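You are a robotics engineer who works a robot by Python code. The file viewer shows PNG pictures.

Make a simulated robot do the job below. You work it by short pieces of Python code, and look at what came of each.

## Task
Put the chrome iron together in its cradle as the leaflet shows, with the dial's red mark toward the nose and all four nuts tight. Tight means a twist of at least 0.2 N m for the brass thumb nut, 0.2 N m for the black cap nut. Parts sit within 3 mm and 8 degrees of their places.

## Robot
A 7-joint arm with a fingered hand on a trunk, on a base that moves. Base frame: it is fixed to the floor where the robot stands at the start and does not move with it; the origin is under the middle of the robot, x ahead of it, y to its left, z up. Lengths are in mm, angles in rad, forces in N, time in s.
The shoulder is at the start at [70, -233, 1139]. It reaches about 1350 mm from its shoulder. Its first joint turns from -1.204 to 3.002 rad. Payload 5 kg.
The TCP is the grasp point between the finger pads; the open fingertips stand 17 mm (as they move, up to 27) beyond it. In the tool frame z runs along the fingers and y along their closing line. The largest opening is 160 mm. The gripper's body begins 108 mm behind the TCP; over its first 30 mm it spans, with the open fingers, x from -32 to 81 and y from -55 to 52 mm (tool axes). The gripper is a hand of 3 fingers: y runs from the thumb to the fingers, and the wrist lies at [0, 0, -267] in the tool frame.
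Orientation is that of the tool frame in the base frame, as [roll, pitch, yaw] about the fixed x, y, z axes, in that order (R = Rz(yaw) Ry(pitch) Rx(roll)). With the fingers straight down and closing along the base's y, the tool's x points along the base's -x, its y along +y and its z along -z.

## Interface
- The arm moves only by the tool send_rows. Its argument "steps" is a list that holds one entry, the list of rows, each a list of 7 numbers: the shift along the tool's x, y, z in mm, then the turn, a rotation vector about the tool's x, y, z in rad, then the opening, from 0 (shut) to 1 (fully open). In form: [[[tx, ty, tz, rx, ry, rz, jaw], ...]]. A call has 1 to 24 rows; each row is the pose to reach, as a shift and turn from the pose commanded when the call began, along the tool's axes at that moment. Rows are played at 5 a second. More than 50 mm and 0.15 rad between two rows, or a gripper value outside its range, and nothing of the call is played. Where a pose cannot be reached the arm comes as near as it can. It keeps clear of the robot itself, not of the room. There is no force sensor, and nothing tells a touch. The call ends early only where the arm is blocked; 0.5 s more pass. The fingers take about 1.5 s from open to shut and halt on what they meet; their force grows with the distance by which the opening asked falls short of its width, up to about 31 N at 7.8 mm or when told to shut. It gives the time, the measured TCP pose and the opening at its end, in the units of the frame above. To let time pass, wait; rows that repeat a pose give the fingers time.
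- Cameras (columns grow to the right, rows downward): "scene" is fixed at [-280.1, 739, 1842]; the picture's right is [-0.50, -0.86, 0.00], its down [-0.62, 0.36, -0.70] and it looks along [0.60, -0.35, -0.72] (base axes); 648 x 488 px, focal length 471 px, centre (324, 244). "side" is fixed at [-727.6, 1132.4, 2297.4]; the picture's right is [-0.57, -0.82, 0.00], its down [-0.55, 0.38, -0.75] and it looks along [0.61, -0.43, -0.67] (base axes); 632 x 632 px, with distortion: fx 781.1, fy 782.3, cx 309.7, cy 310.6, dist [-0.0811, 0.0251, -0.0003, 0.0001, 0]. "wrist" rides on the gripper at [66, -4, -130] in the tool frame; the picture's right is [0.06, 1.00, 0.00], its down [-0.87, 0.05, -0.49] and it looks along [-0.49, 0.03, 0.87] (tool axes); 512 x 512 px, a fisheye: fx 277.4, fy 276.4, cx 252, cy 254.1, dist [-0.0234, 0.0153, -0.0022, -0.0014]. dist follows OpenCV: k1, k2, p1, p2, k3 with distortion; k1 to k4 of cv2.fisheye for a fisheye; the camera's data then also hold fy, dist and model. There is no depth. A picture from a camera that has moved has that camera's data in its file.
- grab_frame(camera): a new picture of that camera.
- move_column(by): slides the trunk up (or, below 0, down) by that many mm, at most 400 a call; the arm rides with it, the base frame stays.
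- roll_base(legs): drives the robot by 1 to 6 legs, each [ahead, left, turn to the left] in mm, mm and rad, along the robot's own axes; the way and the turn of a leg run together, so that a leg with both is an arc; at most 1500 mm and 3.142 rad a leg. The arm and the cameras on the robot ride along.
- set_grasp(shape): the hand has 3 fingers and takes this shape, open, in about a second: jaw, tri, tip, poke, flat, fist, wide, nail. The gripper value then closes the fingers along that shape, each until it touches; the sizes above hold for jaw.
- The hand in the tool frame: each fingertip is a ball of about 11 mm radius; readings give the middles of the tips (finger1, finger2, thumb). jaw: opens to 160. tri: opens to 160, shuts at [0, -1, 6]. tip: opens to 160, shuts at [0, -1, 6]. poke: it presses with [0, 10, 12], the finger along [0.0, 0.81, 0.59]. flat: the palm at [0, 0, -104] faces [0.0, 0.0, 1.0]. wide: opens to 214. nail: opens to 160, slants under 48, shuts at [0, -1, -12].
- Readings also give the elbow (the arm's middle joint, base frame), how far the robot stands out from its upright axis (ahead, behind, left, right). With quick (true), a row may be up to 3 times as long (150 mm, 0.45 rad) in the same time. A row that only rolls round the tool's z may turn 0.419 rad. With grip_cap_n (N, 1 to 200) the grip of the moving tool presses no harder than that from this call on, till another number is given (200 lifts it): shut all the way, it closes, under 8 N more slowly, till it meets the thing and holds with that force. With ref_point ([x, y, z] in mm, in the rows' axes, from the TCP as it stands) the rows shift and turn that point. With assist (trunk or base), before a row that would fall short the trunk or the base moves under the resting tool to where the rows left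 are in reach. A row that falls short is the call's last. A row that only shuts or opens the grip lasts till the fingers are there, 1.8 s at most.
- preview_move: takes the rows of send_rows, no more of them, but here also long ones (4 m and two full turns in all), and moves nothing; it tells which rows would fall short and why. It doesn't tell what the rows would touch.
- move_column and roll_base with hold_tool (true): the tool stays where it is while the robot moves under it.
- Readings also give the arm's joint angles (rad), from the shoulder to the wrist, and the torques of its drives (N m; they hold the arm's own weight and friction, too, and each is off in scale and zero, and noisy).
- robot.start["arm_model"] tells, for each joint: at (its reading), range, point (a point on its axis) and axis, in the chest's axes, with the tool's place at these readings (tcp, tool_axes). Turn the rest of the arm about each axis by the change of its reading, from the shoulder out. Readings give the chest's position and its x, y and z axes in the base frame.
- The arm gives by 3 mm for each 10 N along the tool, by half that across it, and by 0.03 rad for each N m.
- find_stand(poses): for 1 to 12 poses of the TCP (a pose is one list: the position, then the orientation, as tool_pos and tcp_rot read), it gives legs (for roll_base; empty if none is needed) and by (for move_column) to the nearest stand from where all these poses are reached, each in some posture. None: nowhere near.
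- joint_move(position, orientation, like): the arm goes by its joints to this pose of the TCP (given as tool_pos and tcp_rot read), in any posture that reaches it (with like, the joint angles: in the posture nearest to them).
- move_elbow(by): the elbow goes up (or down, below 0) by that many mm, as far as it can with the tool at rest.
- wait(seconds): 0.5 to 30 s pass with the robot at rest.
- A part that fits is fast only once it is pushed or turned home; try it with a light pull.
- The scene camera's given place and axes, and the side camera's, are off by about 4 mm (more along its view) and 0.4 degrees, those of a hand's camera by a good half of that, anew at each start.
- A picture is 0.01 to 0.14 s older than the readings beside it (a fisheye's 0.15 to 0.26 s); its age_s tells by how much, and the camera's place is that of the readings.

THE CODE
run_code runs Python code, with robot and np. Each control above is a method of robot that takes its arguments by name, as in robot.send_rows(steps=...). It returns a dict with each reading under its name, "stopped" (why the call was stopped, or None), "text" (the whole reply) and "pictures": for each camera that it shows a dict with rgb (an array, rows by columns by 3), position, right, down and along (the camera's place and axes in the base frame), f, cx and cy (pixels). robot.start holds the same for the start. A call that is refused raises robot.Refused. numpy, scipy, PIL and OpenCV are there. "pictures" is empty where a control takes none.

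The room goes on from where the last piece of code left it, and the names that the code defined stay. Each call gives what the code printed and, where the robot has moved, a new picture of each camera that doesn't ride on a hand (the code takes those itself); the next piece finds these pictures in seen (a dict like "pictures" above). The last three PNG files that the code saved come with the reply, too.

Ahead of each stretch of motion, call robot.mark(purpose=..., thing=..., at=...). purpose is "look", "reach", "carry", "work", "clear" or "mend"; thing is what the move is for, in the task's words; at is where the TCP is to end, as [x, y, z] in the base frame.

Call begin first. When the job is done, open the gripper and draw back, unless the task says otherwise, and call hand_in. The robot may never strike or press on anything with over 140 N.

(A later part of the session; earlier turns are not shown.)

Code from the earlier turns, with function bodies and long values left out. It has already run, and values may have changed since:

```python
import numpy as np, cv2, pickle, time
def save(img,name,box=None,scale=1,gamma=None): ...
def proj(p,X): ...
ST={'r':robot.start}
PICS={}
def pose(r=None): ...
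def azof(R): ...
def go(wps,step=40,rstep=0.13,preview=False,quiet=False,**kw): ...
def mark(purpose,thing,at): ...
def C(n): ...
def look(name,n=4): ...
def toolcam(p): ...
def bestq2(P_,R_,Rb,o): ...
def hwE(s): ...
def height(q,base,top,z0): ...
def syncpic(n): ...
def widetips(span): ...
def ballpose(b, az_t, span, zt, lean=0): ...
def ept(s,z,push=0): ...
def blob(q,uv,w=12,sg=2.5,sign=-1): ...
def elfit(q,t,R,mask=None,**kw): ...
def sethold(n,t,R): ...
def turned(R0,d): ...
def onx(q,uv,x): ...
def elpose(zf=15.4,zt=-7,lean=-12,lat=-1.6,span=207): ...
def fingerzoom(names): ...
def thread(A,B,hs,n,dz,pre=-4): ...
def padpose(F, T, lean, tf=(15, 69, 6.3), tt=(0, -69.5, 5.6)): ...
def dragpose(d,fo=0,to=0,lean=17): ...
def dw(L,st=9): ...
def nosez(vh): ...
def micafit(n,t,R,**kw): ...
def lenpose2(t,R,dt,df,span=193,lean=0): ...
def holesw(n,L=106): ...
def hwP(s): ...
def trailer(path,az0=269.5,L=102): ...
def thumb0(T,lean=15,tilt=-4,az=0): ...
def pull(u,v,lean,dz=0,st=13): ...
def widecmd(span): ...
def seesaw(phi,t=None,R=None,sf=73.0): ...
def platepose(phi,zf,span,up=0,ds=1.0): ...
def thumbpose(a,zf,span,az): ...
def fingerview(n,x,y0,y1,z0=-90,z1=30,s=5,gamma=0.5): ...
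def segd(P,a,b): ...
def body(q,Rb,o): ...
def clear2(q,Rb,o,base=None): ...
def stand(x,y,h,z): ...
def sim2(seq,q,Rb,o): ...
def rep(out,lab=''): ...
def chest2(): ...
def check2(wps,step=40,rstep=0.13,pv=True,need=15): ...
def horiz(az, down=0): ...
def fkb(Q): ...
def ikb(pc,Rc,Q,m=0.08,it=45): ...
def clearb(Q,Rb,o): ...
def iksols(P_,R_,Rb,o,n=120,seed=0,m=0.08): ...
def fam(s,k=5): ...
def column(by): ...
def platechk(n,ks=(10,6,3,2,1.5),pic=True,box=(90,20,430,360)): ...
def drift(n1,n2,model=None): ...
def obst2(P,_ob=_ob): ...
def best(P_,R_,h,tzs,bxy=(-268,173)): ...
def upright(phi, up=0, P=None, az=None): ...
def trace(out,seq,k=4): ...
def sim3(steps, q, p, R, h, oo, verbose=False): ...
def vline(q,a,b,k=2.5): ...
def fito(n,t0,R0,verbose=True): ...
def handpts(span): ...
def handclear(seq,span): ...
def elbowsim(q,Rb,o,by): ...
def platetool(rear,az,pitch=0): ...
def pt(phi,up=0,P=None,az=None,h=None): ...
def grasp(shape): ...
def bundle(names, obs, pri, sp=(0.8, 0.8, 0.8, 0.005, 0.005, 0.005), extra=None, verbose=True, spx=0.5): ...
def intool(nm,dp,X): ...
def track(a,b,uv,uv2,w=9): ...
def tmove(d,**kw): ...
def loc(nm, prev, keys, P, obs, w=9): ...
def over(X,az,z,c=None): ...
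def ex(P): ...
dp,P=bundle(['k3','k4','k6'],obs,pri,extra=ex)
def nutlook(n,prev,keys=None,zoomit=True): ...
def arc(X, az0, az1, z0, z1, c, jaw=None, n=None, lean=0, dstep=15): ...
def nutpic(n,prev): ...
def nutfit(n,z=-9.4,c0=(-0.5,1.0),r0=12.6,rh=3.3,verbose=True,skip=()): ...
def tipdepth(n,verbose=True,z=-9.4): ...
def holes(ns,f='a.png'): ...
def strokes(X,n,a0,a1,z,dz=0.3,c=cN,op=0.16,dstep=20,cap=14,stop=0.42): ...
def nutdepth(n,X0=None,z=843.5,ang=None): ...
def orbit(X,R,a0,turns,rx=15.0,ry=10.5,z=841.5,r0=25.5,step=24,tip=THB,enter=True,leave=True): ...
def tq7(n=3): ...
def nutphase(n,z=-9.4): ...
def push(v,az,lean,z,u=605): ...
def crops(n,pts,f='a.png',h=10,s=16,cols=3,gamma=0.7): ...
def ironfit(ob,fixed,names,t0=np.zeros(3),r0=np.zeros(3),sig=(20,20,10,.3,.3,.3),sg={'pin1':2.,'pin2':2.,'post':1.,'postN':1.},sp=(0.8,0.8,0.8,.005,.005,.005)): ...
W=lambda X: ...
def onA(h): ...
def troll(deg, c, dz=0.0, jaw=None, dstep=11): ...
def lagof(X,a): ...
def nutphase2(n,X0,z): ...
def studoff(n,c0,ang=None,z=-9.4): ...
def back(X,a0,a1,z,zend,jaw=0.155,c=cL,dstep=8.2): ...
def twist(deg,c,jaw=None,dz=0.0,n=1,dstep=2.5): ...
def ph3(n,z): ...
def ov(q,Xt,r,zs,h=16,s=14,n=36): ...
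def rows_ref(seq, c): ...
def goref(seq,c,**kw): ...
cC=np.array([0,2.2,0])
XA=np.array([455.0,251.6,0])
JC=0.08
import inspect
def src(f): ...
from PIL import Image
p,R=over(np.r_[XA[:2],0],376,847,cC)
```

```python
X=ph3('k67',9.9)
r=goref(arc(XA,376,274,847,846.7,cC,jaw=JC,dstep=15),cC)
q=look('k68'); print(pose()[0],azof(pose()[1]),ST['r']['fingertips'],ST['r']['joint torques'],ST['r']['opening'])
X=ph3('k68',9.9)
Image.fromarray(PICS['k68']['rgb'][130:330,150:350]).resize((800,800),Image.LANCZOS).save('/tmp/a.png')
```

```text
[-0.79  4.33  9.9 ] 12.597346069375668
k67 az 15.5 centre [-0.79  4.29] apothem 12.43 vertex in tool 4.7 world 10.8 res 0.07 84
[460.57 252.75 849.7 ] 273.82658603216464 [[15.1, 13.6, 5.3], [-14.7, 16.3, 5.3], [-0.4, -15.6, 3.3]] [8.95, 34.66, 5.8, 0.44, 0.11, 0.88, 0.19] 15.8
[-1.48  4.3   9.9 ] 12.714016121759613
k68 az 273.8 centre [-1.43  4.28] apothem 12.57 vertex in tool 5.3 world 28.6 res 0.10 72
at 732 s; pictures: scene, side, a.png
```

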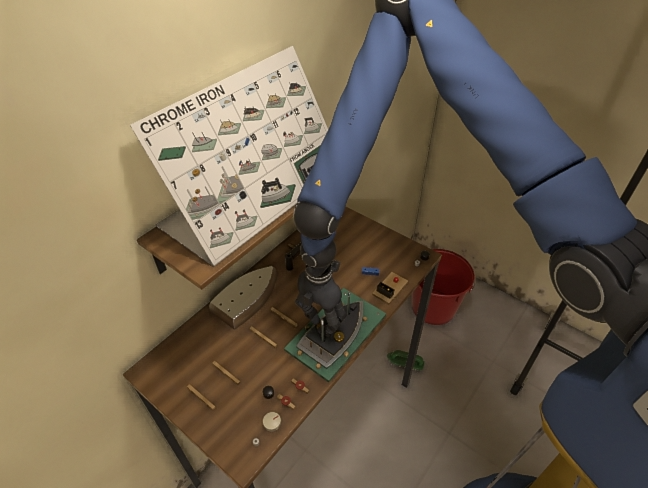

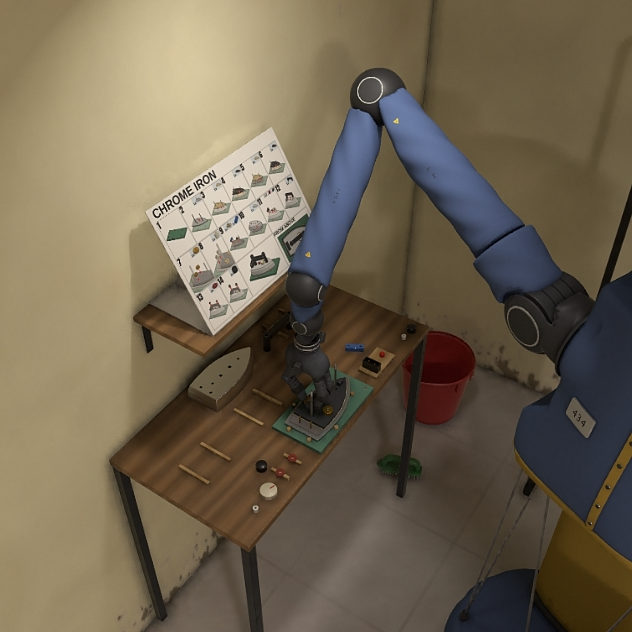

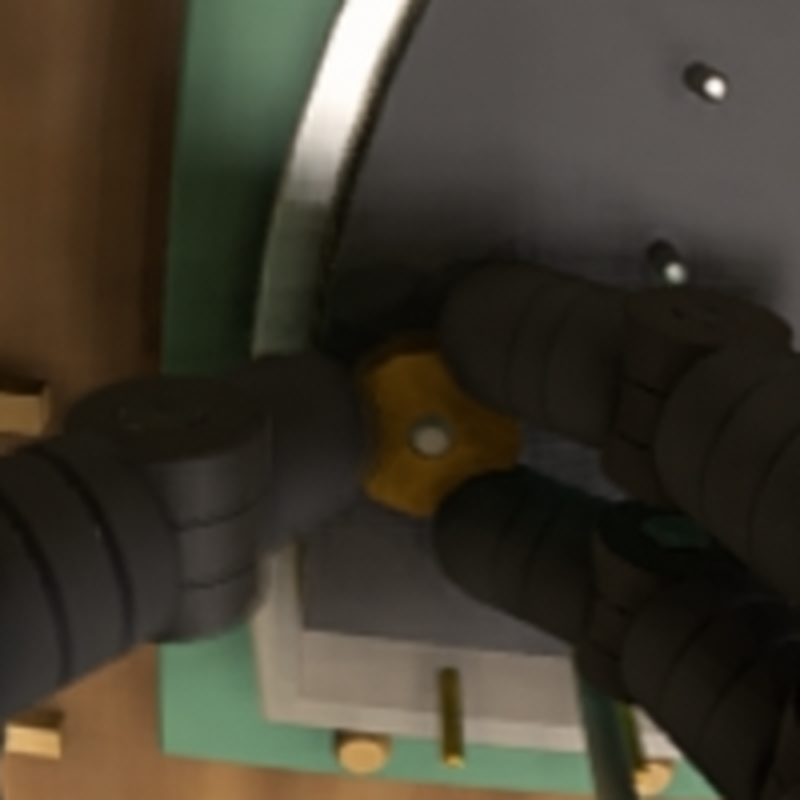

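```python
cC=np.array([-0.6,3.6,0.])
XA=np.array([454.8,251.4])
def liftback(X,a1,a0,zl,zh):
    return arc(X,a1,a1,zl,zh,cC,jaw=JC,n=2)+arc(X,a1,a0,zh,zh+1,cC,jaw=JC,dstep=21)
r=goref(liftback(XA,274,376,847,860),cC)
q=look('k69'); print(pose()[0],azof(pose()[1]),ST['r']['fingertips'],ST['r']['joint torques'],ST['r']['opening'],ST['r']['clock'] if 'clock' in ST['r'] else '')
nutphase2('k69',np.array([456.5,251.5]),841.3)
Image.fromarray(PICS['k69']['rgb'][130:330,150:350]).resize((800,800),Image.LANCZOS).save('/tmp/a.png')
```

```text
[457.37 253.35 859.2 ] 15.870369344964272 [[14.9, 17.1, 7.0], [-14.4, 16.9, 5.8], [0.5, -18.0, 4.5]] [17.64, 38.64, 7.47, -1.97, 0.03, -0.17, 0.27] 11.8 736.9
k69 centre [456.34 251.28] apothem 12.32 world vertex 24.8 125
at 737 s; pictures: scene, side, a.png
```

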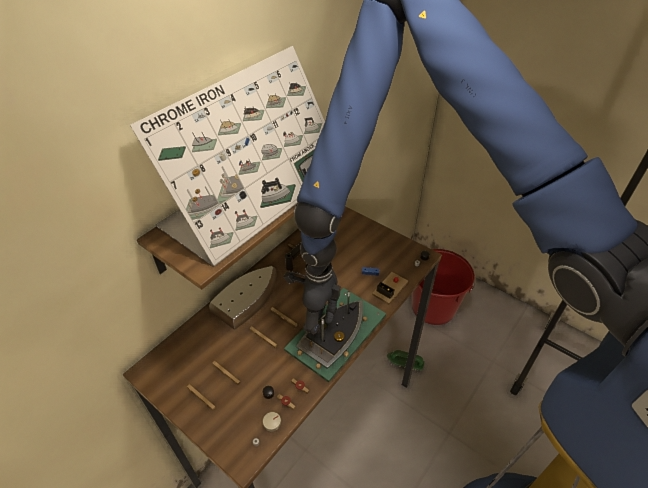

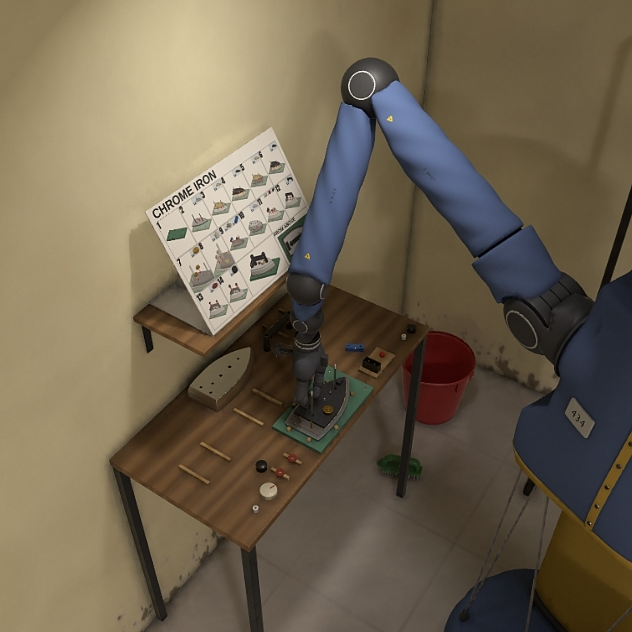

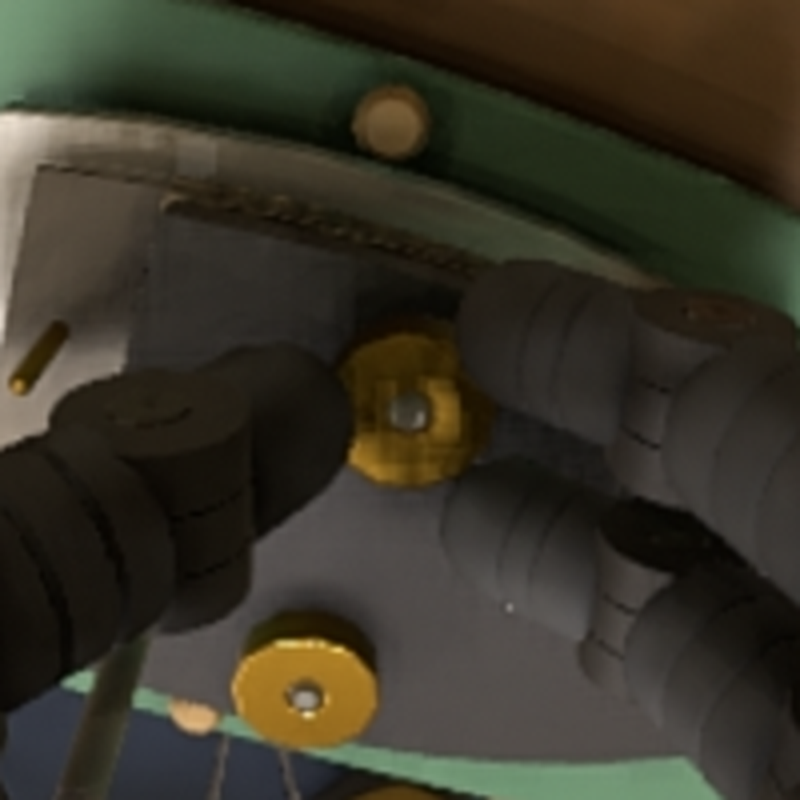

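```python
o0=nutdepth('k69',np.array([456.3,251.3,843.2]))
def cycle(X,a0,a1,zl,zh,name=None,back=True):
    s=arc(X,a0,a0,zh,zl,cC,jaw=JC,n=2)+arc(X,a0,a1,zl,zl,cC,jaw=JC,dstep=17.5)
    r=goref(s,cC)
    p,R=pose(); print('end z %.1f lag %.1f j7 %.2f'%(p[2],(azof(R)-a1+180)%360-180,r['joint torques'][6]),r['fingertips'],r['opening'],(p-ST['cp']).round(1))
    if name: look(name)
    if r['stopped']: return False
    if back: r=goref(liftback(X,a1,a0,zl,zh),cC)
    return not r['stopped']
for i in range(4):
    if not cycle(XA,376,274,846,860,name='k7%d'%i): break
    ph3('k7%d'%i,9.5)
q=look('k74'); o1=nutdepth('k74',np.array([456.3,251.3,843.2])); nutphase2('k74',np.array([456.5,251.5]),840.5)
save(np.hstack([o0,o1]),'/tmp/a.png') if False else Image.fromarray(np.hstack([o0,o1])).save('/tmp/a.png')
```

```text
k69 nut [457.13 251.61] r 12.23 disc r 2.73 off [-0.17  0.31] stud above nut 0.11 across -0.35
end z 850.5 lag 0.2 j7 0.24 [[14.4, 15.7, 6.3], [-15.2, 18.6, 6.6], [-0.1, -19.7, 5.7]] 14.9 [ 0.7 -1.7  4.5]
[-0.69  2.49  9.5 ] 12.750536007309796
k70 az 274.1 centre [-0.68  2.43] apothem 12.59 vertex in tool 5.3 world 28.8 res 0.07 100
end z 849.5 lag 0.2 j7 0.10 [[15.5, 17.7, 5.5], [-15.8, 16.9, 5.8], [-0.3, -19.5, 6.2]] 14.5 [ 0.6 -0.5  3.5]
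[-0.61  2.81  9.5 ] 12.77689241666048
k71 az 274.1 centre [-0.6   2.76] apothem 12.65 vertex in tool 5.6 world 28.5 res 0.08 98
end z 849.7 lag -0.0 j7 0.09 [[15.5, 17.7, 5.5], [-14.5, 17.7, 6.3], [-0.3, -19.8, 5.3]] 14.7 [ 0.6 -0.8  3.7]
[-0.52  2.6   9.5 ] 12.716964187976243
k72 az 273.8 centre [-0.52  2.55] apothem 12.56 vertex in tool 5.1 world 28.8 res 0.07 99
end z 849.3 lag 0.3 j7 0.24 [[15.5, 17.7, 5.5], [-15.5, 17.0, 6.3], [-0.3, -19.6, 5.1]] 14.4 [0.4 1.  3.3]
[-0.63  2.76  9.5 ] 12.775804303694974
k73 az 274.2 centre [-0.64  2.72] apothem 12.63 vertex in tool 5.1 world 29.2 res 0.07 97
k74 nut [458.24 249.74] r 12.31 disc r 2.91 off [-0.    0.19] stud above nut -0.17 across -0.18
k74 centre [457.08 249.25] apothem 12.43 world vertex 29.0 136
at 758 s; pictures: scene, side, a.png
```

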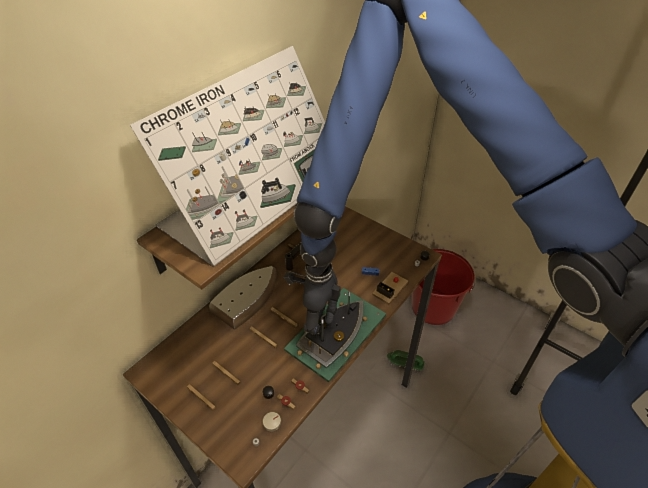

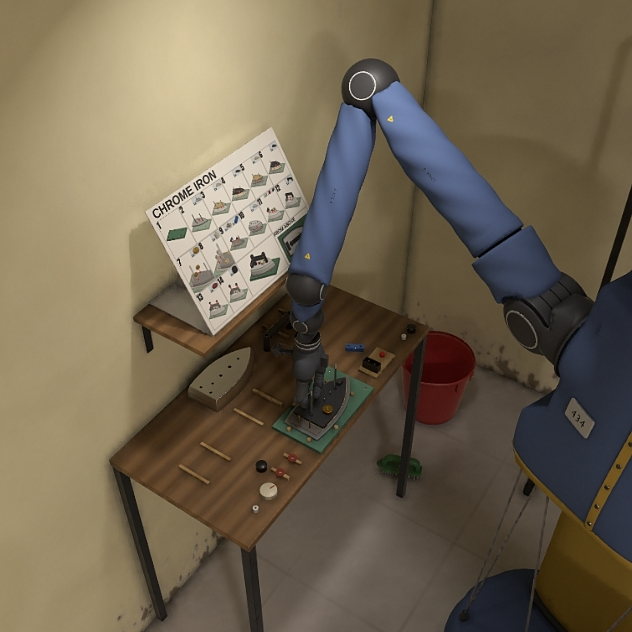

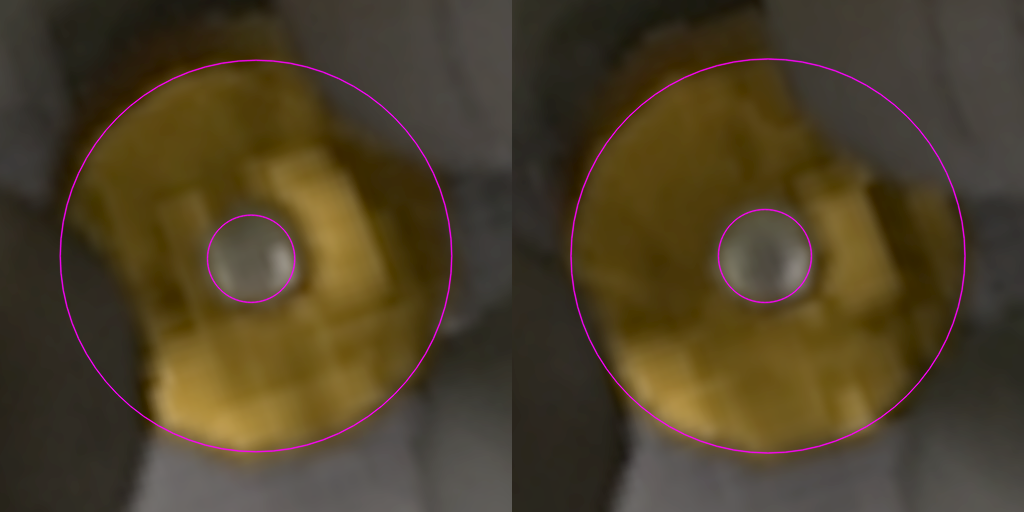

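```python
os_=[]
for n,c in [('k67',(-0.8,4.3)),('k68',(-1.4,4.3)),('k70',(-.7,2.5)),('k71',(-.6,2.8)),('k72',(-.5,2.6)),('k73',(-.6,2.8))]:
    os_.append(studoff(n,c,ang=list(range(-55,20,5))+list(range(165,240,5))+[85,90,95],z=9.5))
Image.fromarray(np.vstack([np.hstack(os_[:3]),np.hstack(os_[3:])])).save('/tmp/a.png')
im=[np.array(Image.fromarray(PICS[n]['rgb'][195:275,215:295]).resize((480,480),Image.BICUBIC)) for n in ['k66','k69','k74','k68','k71','k73']]
im=[(255*(i/255.)**.6).astype(np.uint8) for i in im]
Image.fromarray(np.vstack([np.hstack(im[:3]),np.hstack(im[3:])])).save('/tmp/b.png')
```

```text
k67 nut [-0.59  4.31] r 12.56 disc [-0.04 -0.51] r 2.95
k68 nut [-1.28  4.28] r 12.68 disc [-0.71  0.13] r 2.16
k70 nut [-0.69  2.49] r 12.75 disc [-0.64  0.08] r 2.08
k71 nut [-0.61  2.81] r 12.78 disc [-0.71  0.05] r 2.07
k72 nut [-0.52  2.6 ] r 12.72 disc [-0.7  0.2] r 2.06
k73 nut [-0.63  2.76] r 12.78 disc [-0.67  0.09] r 2.07
at 758 s; pictures: a.png, b.png
```

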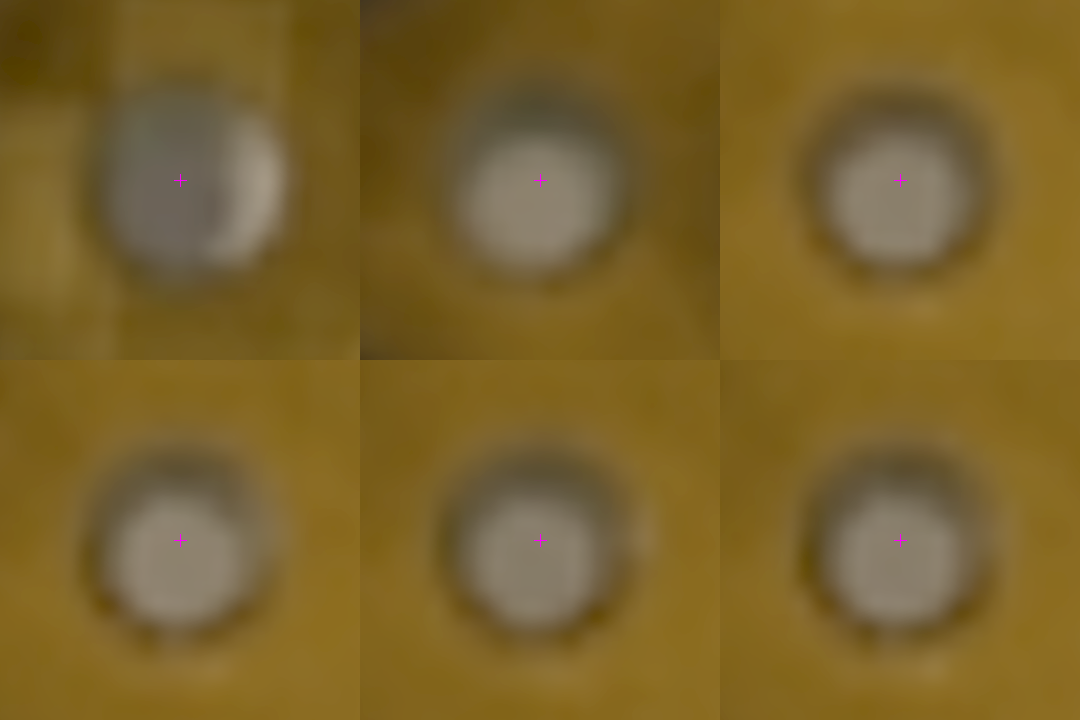

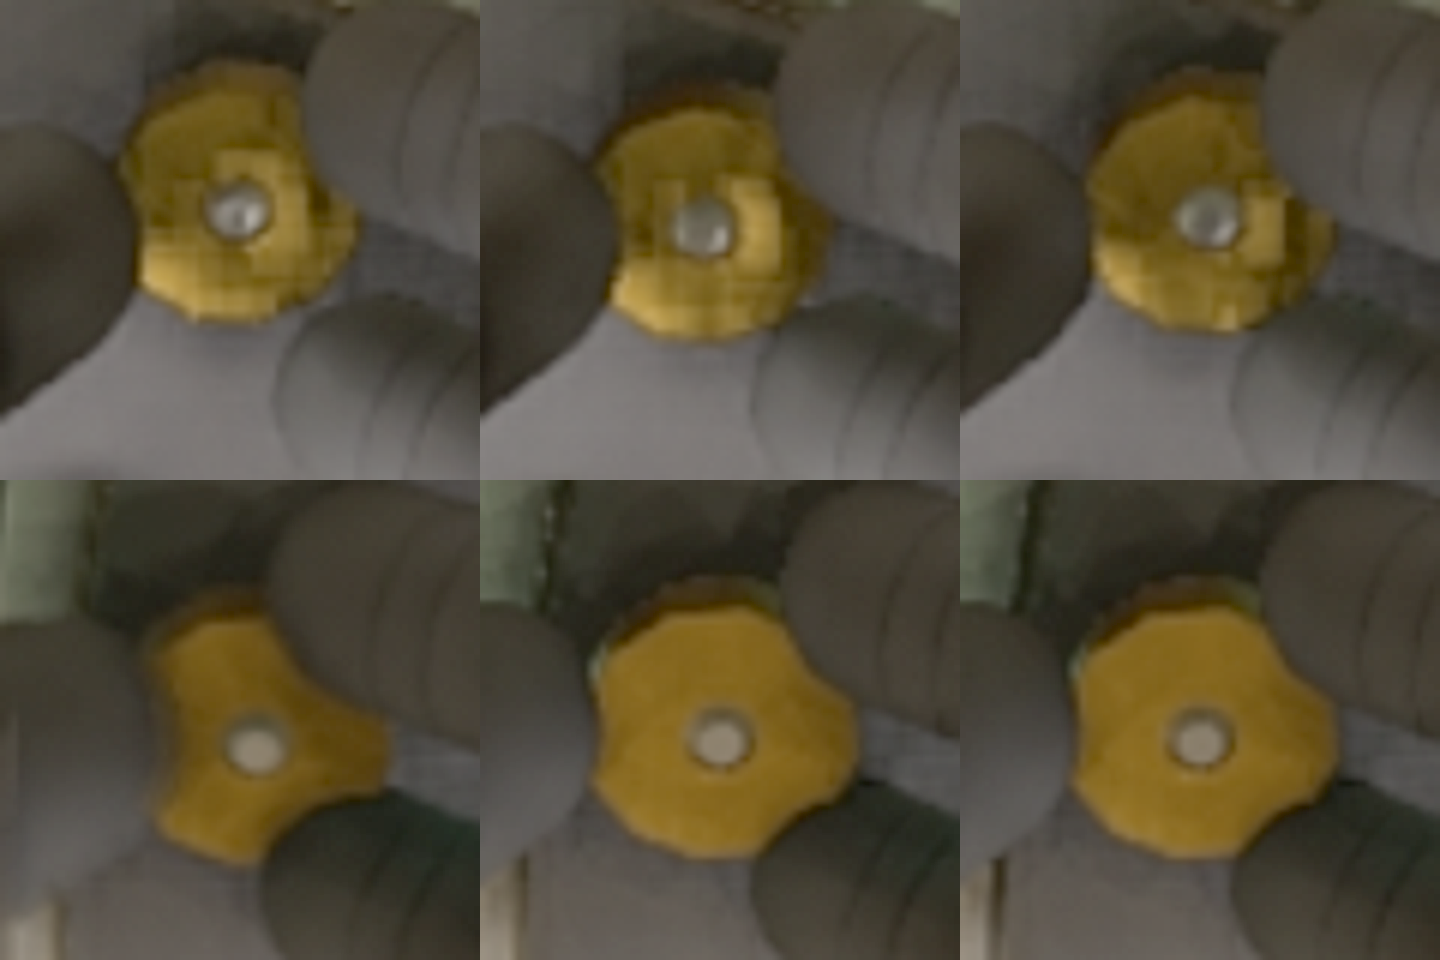

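```python
res=[]
for n in list(PICS.keys()):
    try:
        q=C(n)
    except Exception as e: continue
    if q['rgb'].shape[0]!=512: continue
    for nm in 'AB':
        X=np.r_[P[nm][:2],838]; d=X-q['position']; L=np.linalg.norm(d); ang=np.degrees(np.arccos(-d[2]/L)); off=np.degrees(np.arccos(d@q['along']/L))
        if off<52 and ang>36: res.append((n,nm,round(L),round(ang),round(off)))
print(res[-60:])
print(len(PICS)); print(list(PICS.keys())[-130:])
```

```text
[('h10', 'B', 501, 78, 23), ('k3', 'A', 211, 47, 18), ('k4', 'A', 187, 41, 12), ('k5', 'A', 182, 42, 13), ('k9', 'A', 173, 42, 16), ('k13', 'A', 172, 42, 16), ('k14', 'A', 172, 42, 16), ('k15', 'A', 173, 42, 16), ('k16', 'A', 197, 39, 18), ('k17', 'A', 192, 42, 21), ('k18', 'A', 209, 47, 31), ('k19', 'A', 191, 43, 21), ('k20', 'A', 213, 48, 29), ('k20', 'B', 175, 36, 22), ('k24', 'A', 406, 72, 39), ('k24', 'B', 424, 73, 45), ('k25', 'A', 448, 78, 49), ('k26', 'A', 477, 79, 50), ('k26', 'B', 499, 79, 52), ('k27', 'A', 481, 77, 48), ('k27', 'B', 502, 77, 50), ('k29', 'B', 182, 41, 14), ('k30', 'B', 173, 43, 15), ('k31', 'B', 163, 37, 19), ('k32', 'A', 177, 37, 14), ('k32', 'B', 181, 38, 10), ('k33', 'A', 164, 42, 15), ('k33', 'B', 175, 46, 20), ('k36', 'B', 185, 38, 14), ('k37', 'B', 169, 43, 18), ('k38', 'B', 166, 41, 20), ('k39', 'B', 166, 40, 19), ('k40', 'B', 175, 45, 17), ('k41', 'B', 172, 43, 18), ('k42', 'B', 173, 43, 15), ('k43', 'B', 168, 42, 18), ('k44', 'B', 174, 44, 16), ('k45', 'B', 175, 45, 16), ('k46', 'B', 175, 44, 16), ('k47', 'B', 178, 45, 16), ('k48', 'B', 176, 44, 15), ('k49', 'B', 178, 44, 16), ('k50', 'B', 172, 44, 16), ('k51', 'B', 176, 45, 16), ('k52', 'B', 174, 44, 15), ('k53', 'B', 176, 45, 16), ('k54', 'B', 175, 44, 16), ('k55', 'B', 177, 44, 16), ('k56', 'B', 177, 45, 16), ('k57',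 'B', 174, 43, 15), ('k59', 'B', 183, 37, 16), ('k60', 'B', 173, 37, 18), ('k61', 'B', 173, 37, 18), ('k61b', 'B', 173, 37, 18), ('k63', 'B', 196, 38, 10), ('k64', 'B', 193, 38, 11), ('k66', 'B', 198, 39, 10), ('k67', 'B', 189, 41, 12), ('k69', 'B', 195, 39, 11), ('k74', 'B', 195, 39, 11)]
226
['p2', 'p3', 'p4', 'p5', 'p6', 'p7', 'p8', 'p9', 'f0', 'fs0', 'fd0', 'f1', 'f2', 'f3', 'f4', 'f5', 'f6', 'f7', 'f8', 'f9', 'g0', 'gs', 'gd', 'g1', 'g2', 'g3', 'g4', 'g5', 'g6', 'g7', 'g8', 'g9', 'h0', 'h1', 'h2', 'h3', 'h4', 'h5', 'h6', 'h7', 'h8', 'h9', 'h10', 'h11', 'h12', 'h13', 'h14', 'h15', 'h16', 'h17', 'k0', 'k1', 'k2', 'k3', 'sk3', 'dk3', 'k4', 'k5', 'k6', 'k7', 'k8', 'k9', 'k10', 'k11', 'k12', 'k13', 'k14', 'k15', 'k16', 'k17', 'k18', 'k19', 'k20', 'k21', 'k22', 'k23', 'k24', 'k25', 'k26', 'k27', 'k28', 's28', 'd28', 'k29', 'k30', 'k31', 'k32', 'k33', 'k34', 'k35', 'k36', 'k37', 'k38', 'k39', 'k40', 'k41', 'k42', 'k43', 'k44', 'k45', 'k46', 'k47', 'k48', 'k49', 'k50', 'k51', 'k52', 'k53', 'k54', 'k55', 'k56', 'k57', 'k58', 'k59', 'k60', 'k61', 'k61b', 'k62', 'k63', 'k64', 'k65', 'k66', 'k67', 'k68', 'k69', 'k70', 'k71', 'k72', 'k73', 'k74']
at 758 s; pictures: none, as the robot has not moved
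```

```python
def zc(n,X,h=40,s=6,g=.6):
    q=C(n); u=proj(q,np.array(X,float)); u=np.array(u).ravel(); x0,y0=int(round(u[0]))-h,int(round(u[1]))-h
    im=np.array(Image.fromarray(q['rgb']).crop((x0,y0,x0+2*h,y0+2*h)).resize((2*h*s,2*h*s),Image.BICUBIC))
    return np.ascontiguousarray((255*(im/255.)**g).astype(np.uint8)),(x0,y0,s)
ims=[zc(n,np.r_[P[nm][:2],838])[0] for n,nm in [('k33','B'),('k45','B'),('k56','B'),('k67','B'),('k20','A'),('k18','A')]]
Image.fromarray(np.vstack([np.hstack(ims[:3]),np.hstack(ims[3:])])).save('/tmp/a.png')
```

```text
at 758 s; pictures: a.png
```

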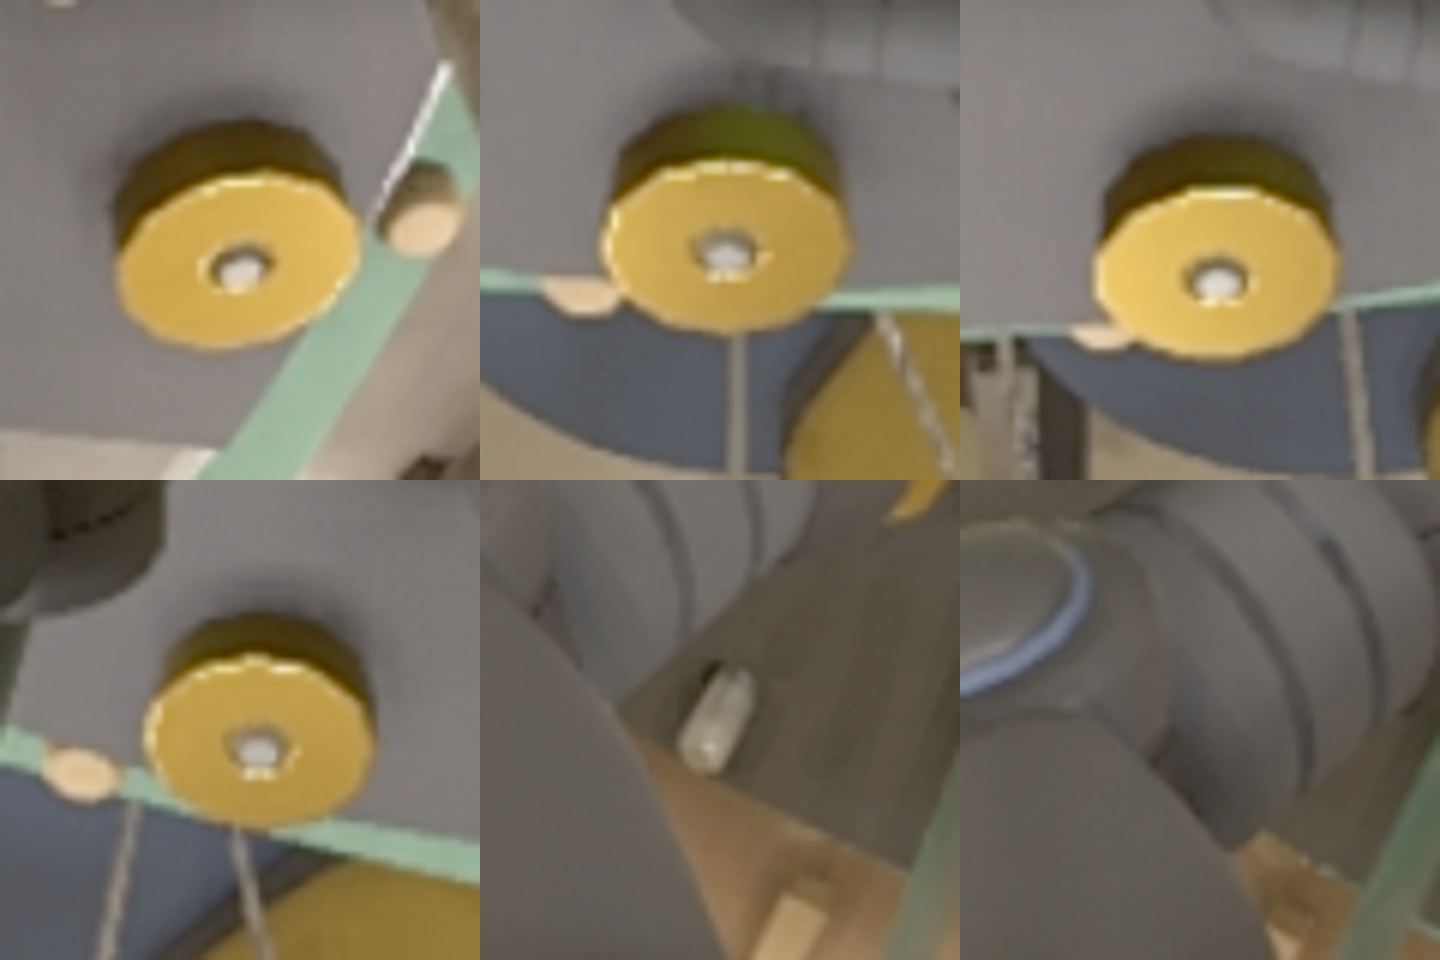

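```python
for i in list(range(40,75)):
    n='k%d'%i
    if n not in PICS: continue
    q=C(n); qt=toolcam(PICS[n])
    # tool pose from camera
    Rc=np.c_[q['right'],q['down'],q['along']]; Rt=np.c_[qt['right'],qt['down'],qt['along']]; R=Rc@Rt.T; p=q['position']-R@qt['position']
    print(n,'az %.0f'%azof(R),p.round(1),end=' | ')
    try: nutphase2(n,P['A'],841.5)
    except Exception as e: print(e)
```

```text
k40 az 322 [459. 254. 833.] | k40 centre [453.94 252.89] apothem 12.55 world vertex 13.3 180
k41 az 302 [459.  251.8 833.4] | k41 centre [453.64 251.8 ] apothem 11.65 world vertex 11.2 77
k42 az 324 [453.7 252.4 834. ] | k42 centre [454.36 251.52] apothem 12.57 world vertex 22.9 180
k43 az 305 [455.8 253.1 832.2] | k43 centre [453.62 247.43] apothem 11.00 world vertex 10.2 63
k44 az 18 [454.9 253.  834. ] | k44 centre [456.23 251.4 ] apothem 12.45 world vertex 12.5 180
k45 az 1 [457.4 253.8 831.2] | k45 centre [455.42 252.92] apothem 14.49 world vertex 4.3 75
k46 az 18 [456.4 251.3 833.5] | k46 centre [456.86 251.2 ] apothem 12.39 world vertex 17.4 180
k47 az 360 [458.4 252.6 834.8] | k47 centre [456.72 251.69] apothem 12.49 world vertex 16.9 115
k48 az 344 [456.9 254.4 834.6] | k48 centre [454.47 251.03] apothem 12.27 world vertex 9.0 79
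k49 az 344 [458.2 251.7 834.9] | k49 centre [455.11 252.27] apothem 12.54 world vertex 13.0 180
k50 az 18 [454.7 250.6 831.6] | k50 centre [457.03 250.56] apothem 12.43 world vertex 13.3 180
k51 az 0 [457.3 252.  831.9] | k51 centre [456.85 255.74] apothem 10.42 world vertex 0.8 38
k52 az 350 [454.7 253.4 832.9] | k52 centre [454.   251.95] apothem 13.69 world vertex 2.9 78
k53 az 350 [457.3 252.7 832.3] | k53 centre [455.3  250.35] apothem 12.49 world vertex 24.8 180
k54 az 18 [457.1 250.1 833.8] | k54 centre [456.07 249.26] apothem 12.52 world vertex 25.0 180
k55 az 0 [457.5 252.2 834. ] | k55 centre [455.5 251.4] apothem 12.40 world vertex 24.9 106
k56 az 350 [457.6 250.5 833.3] | k56 centre [454.44 250.18] apothem 12.47 world vertex 23.7 93
k57 az 342 [453.5 255.7 835.1] | k57 centre [454.74 250.87] apothem 12.04 world vertex 14.0 81
k58 az 303 [457.9 251.1 864. ] | k58 centre [458.05 250.17] apothem 12.48 world vertex 24.8 180
k59 az 303 [459.6 252.2 853.3] | k59 centre [457.75 251.07] apothem 12.38 world vertex 29.3 64
k60 az 289 [458.5 251.7 846.1] | k60 centre [455.68 252.2 ] apothem 12.34 world vertex 2.8 93
k61 az 289 [458.5 251.7 846.1] | k61 centre [455.11 251.72] apothem 12.34 world vertex 3.6 82
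k62 az 277 [459.7 252.2 846.5] | k62 centre [454.83 253.09] apothem 12.41 world vertex 20.7 91
k63 az 18 [454.5 254.  862.5] | k63 centre [457.3  250.88] apothem 12.36 world vertex 28.6 90
k64 az 18 [454.8 251.6 859.7] | k64 centre [456.33 250.65] apothem 12.36 world vertex 29.2 101
k65 az 274 [464.9 254.8 859.3] | k65 centre [456.08 249.94] apothem 13.74 world vertex 12.0 73
k66 az 16 [456.9 254.1 862.6] | k66 centre [456.59 251.29] apothem 12.38 world vertex 29.1 124
k67 az 15 [456.5 253.3 851.4] | k67 centre [456.87 248.93] apothem 12.40 world vertex 12.4 116
k68 az 274 [460.6 252.8 849.7] | k68 centre [456.38 253.  ] apothem 12.40 world vertex 27.3 87
k69 az 16 [457.4 253.3 859.2] | k69 centre [456.43 251.31] apothem 12.30 world vertex 24.8 124
k70 az 274 [459.1 249.3 850.5] | k70 centre [456.72 249.51] apothem 12.49 world vertex 28.8 132
k71 az 274 [459.5 251.6 848.9] | k71 centre [456.82 250.91] apothem 12.42 world vertex 28.9 127
k72 az 274 [459.1 250.5 849.6] | k72 centre [456.58 250.16] apothem 12.40 world vertex 28.8 131
k73 az 274 [458.7 251.8 849.1] | k73 centre [456.05 251.22] apothem 12.43 world vertex 29.0 129
k74 az 16 [456.8 253.5 859.3] | k74 centre [456.66 251.85] apothem 10.28 world vertex 6.9 81
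at 758 s; pictures: none, as the robot has not moved
```

```python
ns=['k%d'%i for i in range(52,68)]
ims=[]
for n in ns:
    im=np.array(Image.fromarray(PICS[n]['rgb'][185:305,195:315]).resize((360,360),Image.BICUBIC)); im=np.ascontiguousarray((255*(im/255.)**.55).astype(np.uint8)); cv2.putText(im,n,(5,20),0,0.7,(255,255,0),2); ims.append(im)
Image.fromarray(np.vstack([np.hstack(ims[i:i+4]) for i in range(0,16,4)])).save('/tmp/a.png')
```

```text
at 758 s; pictures: a.png
```

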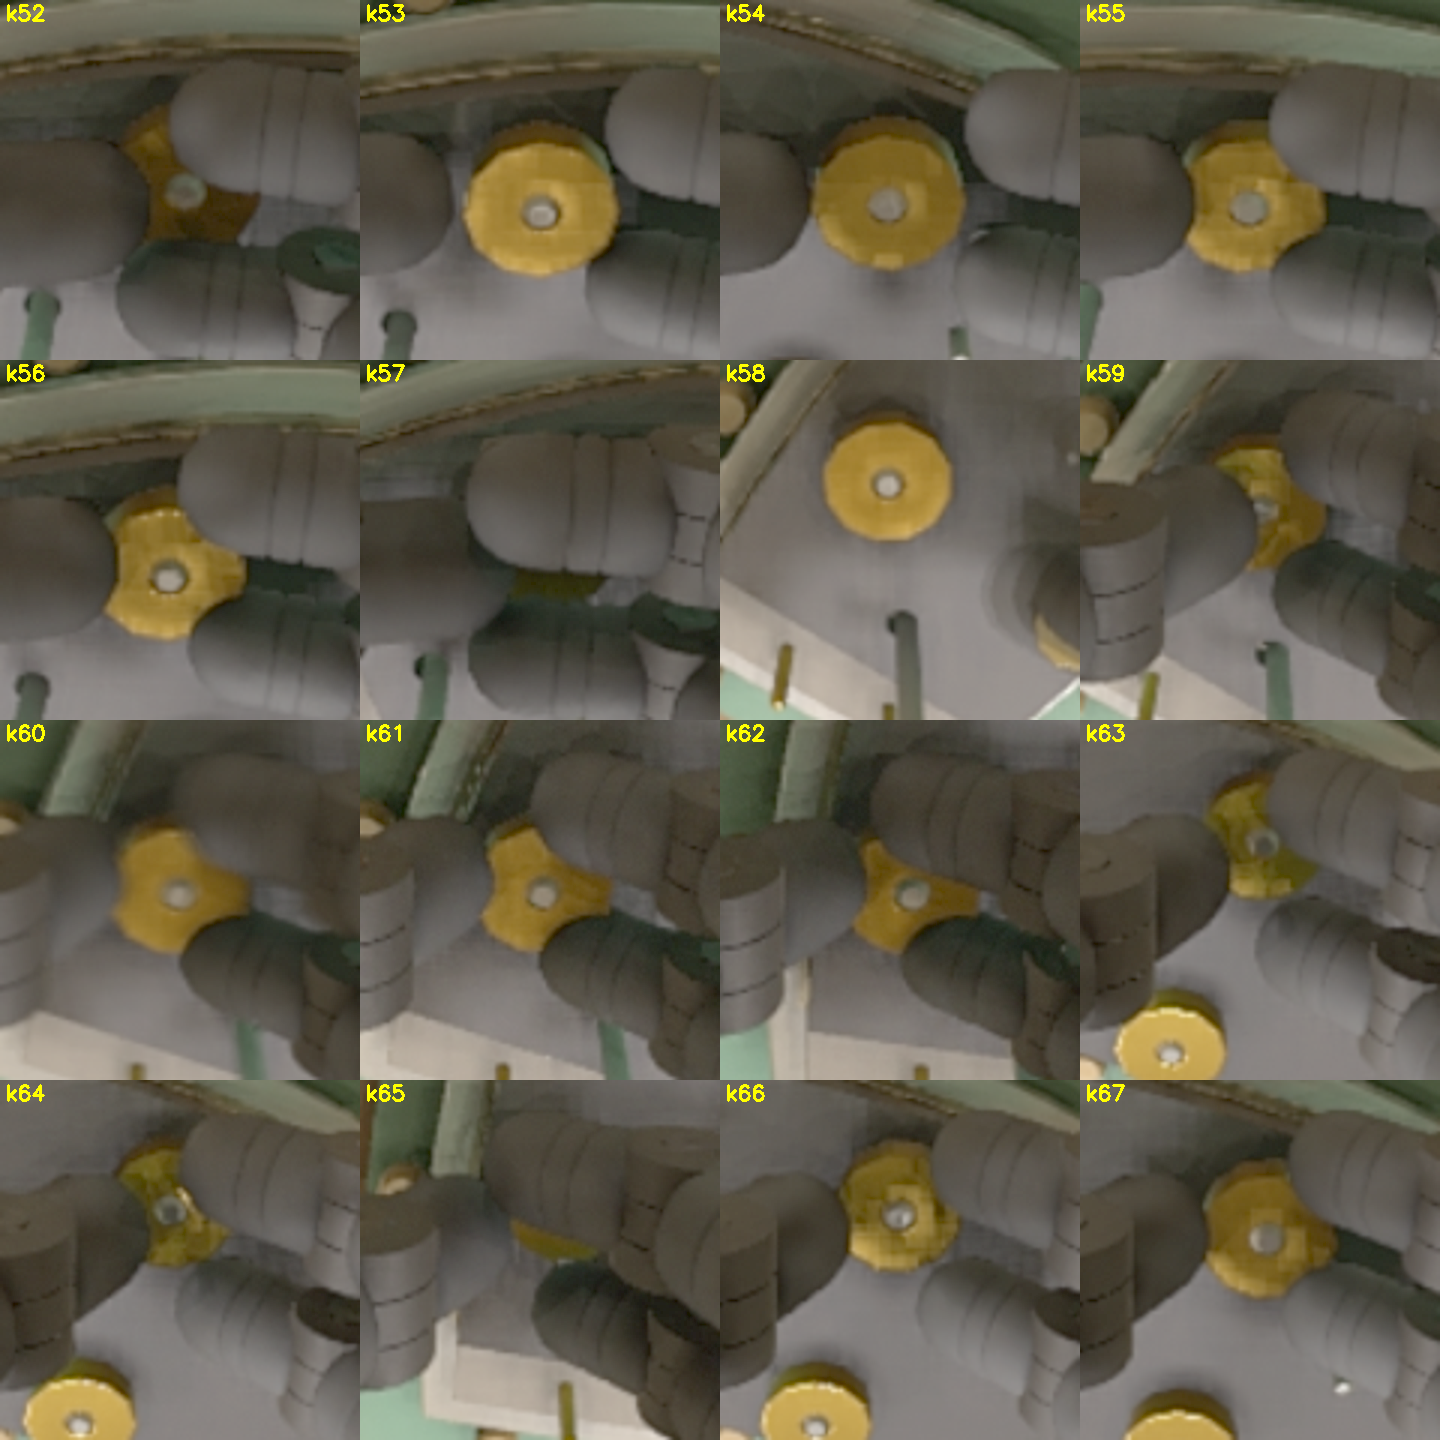

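```python
res=[]
for n in list(PICS.keys()):
    try: q=C(n)
    except Exception as e: continue
    if q['rgb'].shape[0]!=512: continue
    X=np.array([680,330,1260.]); d=X-q['position']; L=np.linalg.norm(d); off=np.degrees(np.arccos(d@q['along']/L))
    if off<60: res.append((n,round(L),round(off)))
print(res)
print(list(PICS.keys())[:100])
for n in ['h10','h11','h12','h13','h14','h15','h16','h17','k0','k1','k2','k3','k21','k22','k23','k24','k25','k26','k27','k28']:
    q=C(n); print(n,q['position'].round(0),q['along'].round(2))
```

```text
[('L4', 378, 58), ('L5', 279, 22), ('L4c', 376, 58), ('L5c', 281, 22), ('r0', 343, 57)]
['S0', 'D0', 'W0', 'L1', 'L2', 'L3', 'L4', 'L5', 'L6', 'L7', 'L7b', 'A1', 'A1b', 'A2', 'A3', 'A4', 'A5', 'A6', 'A7', 'A8', 'A9', 'A10', 'B1', 'B2', 'B3', 'B4', 'B5', 'B6', 'B7', 'B8', 'L4c', 'L5c', 'L6c', 'L7c', 'M1', 'M2', 'M3', 'M4', 'N1', 'M5', 'M6', 'M7', 'M8', 'M9', 'Snow', 'M10', 'n0', 's0', 'd0', 'n1', 'n2', 'n3', 'n4', 'n5', 'n6', 'n7', 'n8', 'n9', 'n10', 'n11', 'n12', 'n13', 'r0', 'r1', 'e0', 'e1', 'e2', 'e3', 'e4', 'e5', 'e6', 'e7', 'e8', 'e9', 'e10', 'e11', 'e12', 'e13', 'e14', 'm0', 'm1', 'm2', 'm3', 'm4', 'm5', 'm6', 'm7', 'm8', 'm9', 'm10', 'm11', 'm12', 'm13', 'm14', 'p0', 'p1', 'p2', 'p3', 'p4', 'p5']
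h10 [ 567. -208.  944.] [-0.07  0.86 -0.5 ]
h11 [456. -14. 982.] [ 0.19 -0.48 -0.86]
h12 [ 487.  164. 1064.] [-0.04  0.49 -0.87]
h13 [ 434.  163. 1060.] [-0.04  0.49 -0.87]
h14 [ 432.  163. 1047.] [-0.04  0.49 -0.87]
h15 [431. 165. 971.] [-0.04  0.49 -0.87]
h16 [433. 163. 976.] [-0.04  0.49 -0.87]
h17 [ 431.  165. 1075.] [-0.04  0.49 -0.87]
k0 [411. 503. 964.] [ 0.46  0.2  -0.87]
k1 [415. 498. 930.] [ 0.45  0.2  -0.87]
k2 [415. 499. 949.] [ 0.45  0.2  -0.87]
k3 [306. 217. 982.] [ 0.46  0.18 -0.87]
k21 [407. 186. 991.] [-0.02  0.5  -0.87]
k22 [425. 189. 962.] [-0.19  0.45 -0.87]
k23 [405. 182. 963.] [-0.04  0.49 -0.87]
k24 [ 562. -120.  963.] [ 0.25  0.69 -0.68]
k25 [ 586. -167.  929.] [ 0.14  0.56 -0.82]
k26 [ 621. -186.  931.] [-0.08  0.49 -0.87]
k27 [ 620. -187.  947.] [-0.08  0.49 -0.87]
k28 [ 500.  202. 1014.] [-0.33  0.37 -0.87]
at 758 s; pictures: none, as the robot has not moved
```

```python
Image.fromarray(PICS['L5']['rgb']).resize((1536,1536),Image.LANCZOS).save('/tmp/a.png')
ims=[np.array(Image.fromarray(PICS[n]['rgb'][100:420,100:420]).resize((720,720),Image.BICUBIC)) for n in ['k0','k24','k25','k27']]
ims=[(255*(i/255.)**.65).astype(np.uint8) for i in ims]
Image.fromarray(np.vstack([np.hstack(ims[:2]),np.hstack(ims[2:])])).save('/tmp/b.png')
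```

```text
at 758 s; pictures: a.png, b.png
```

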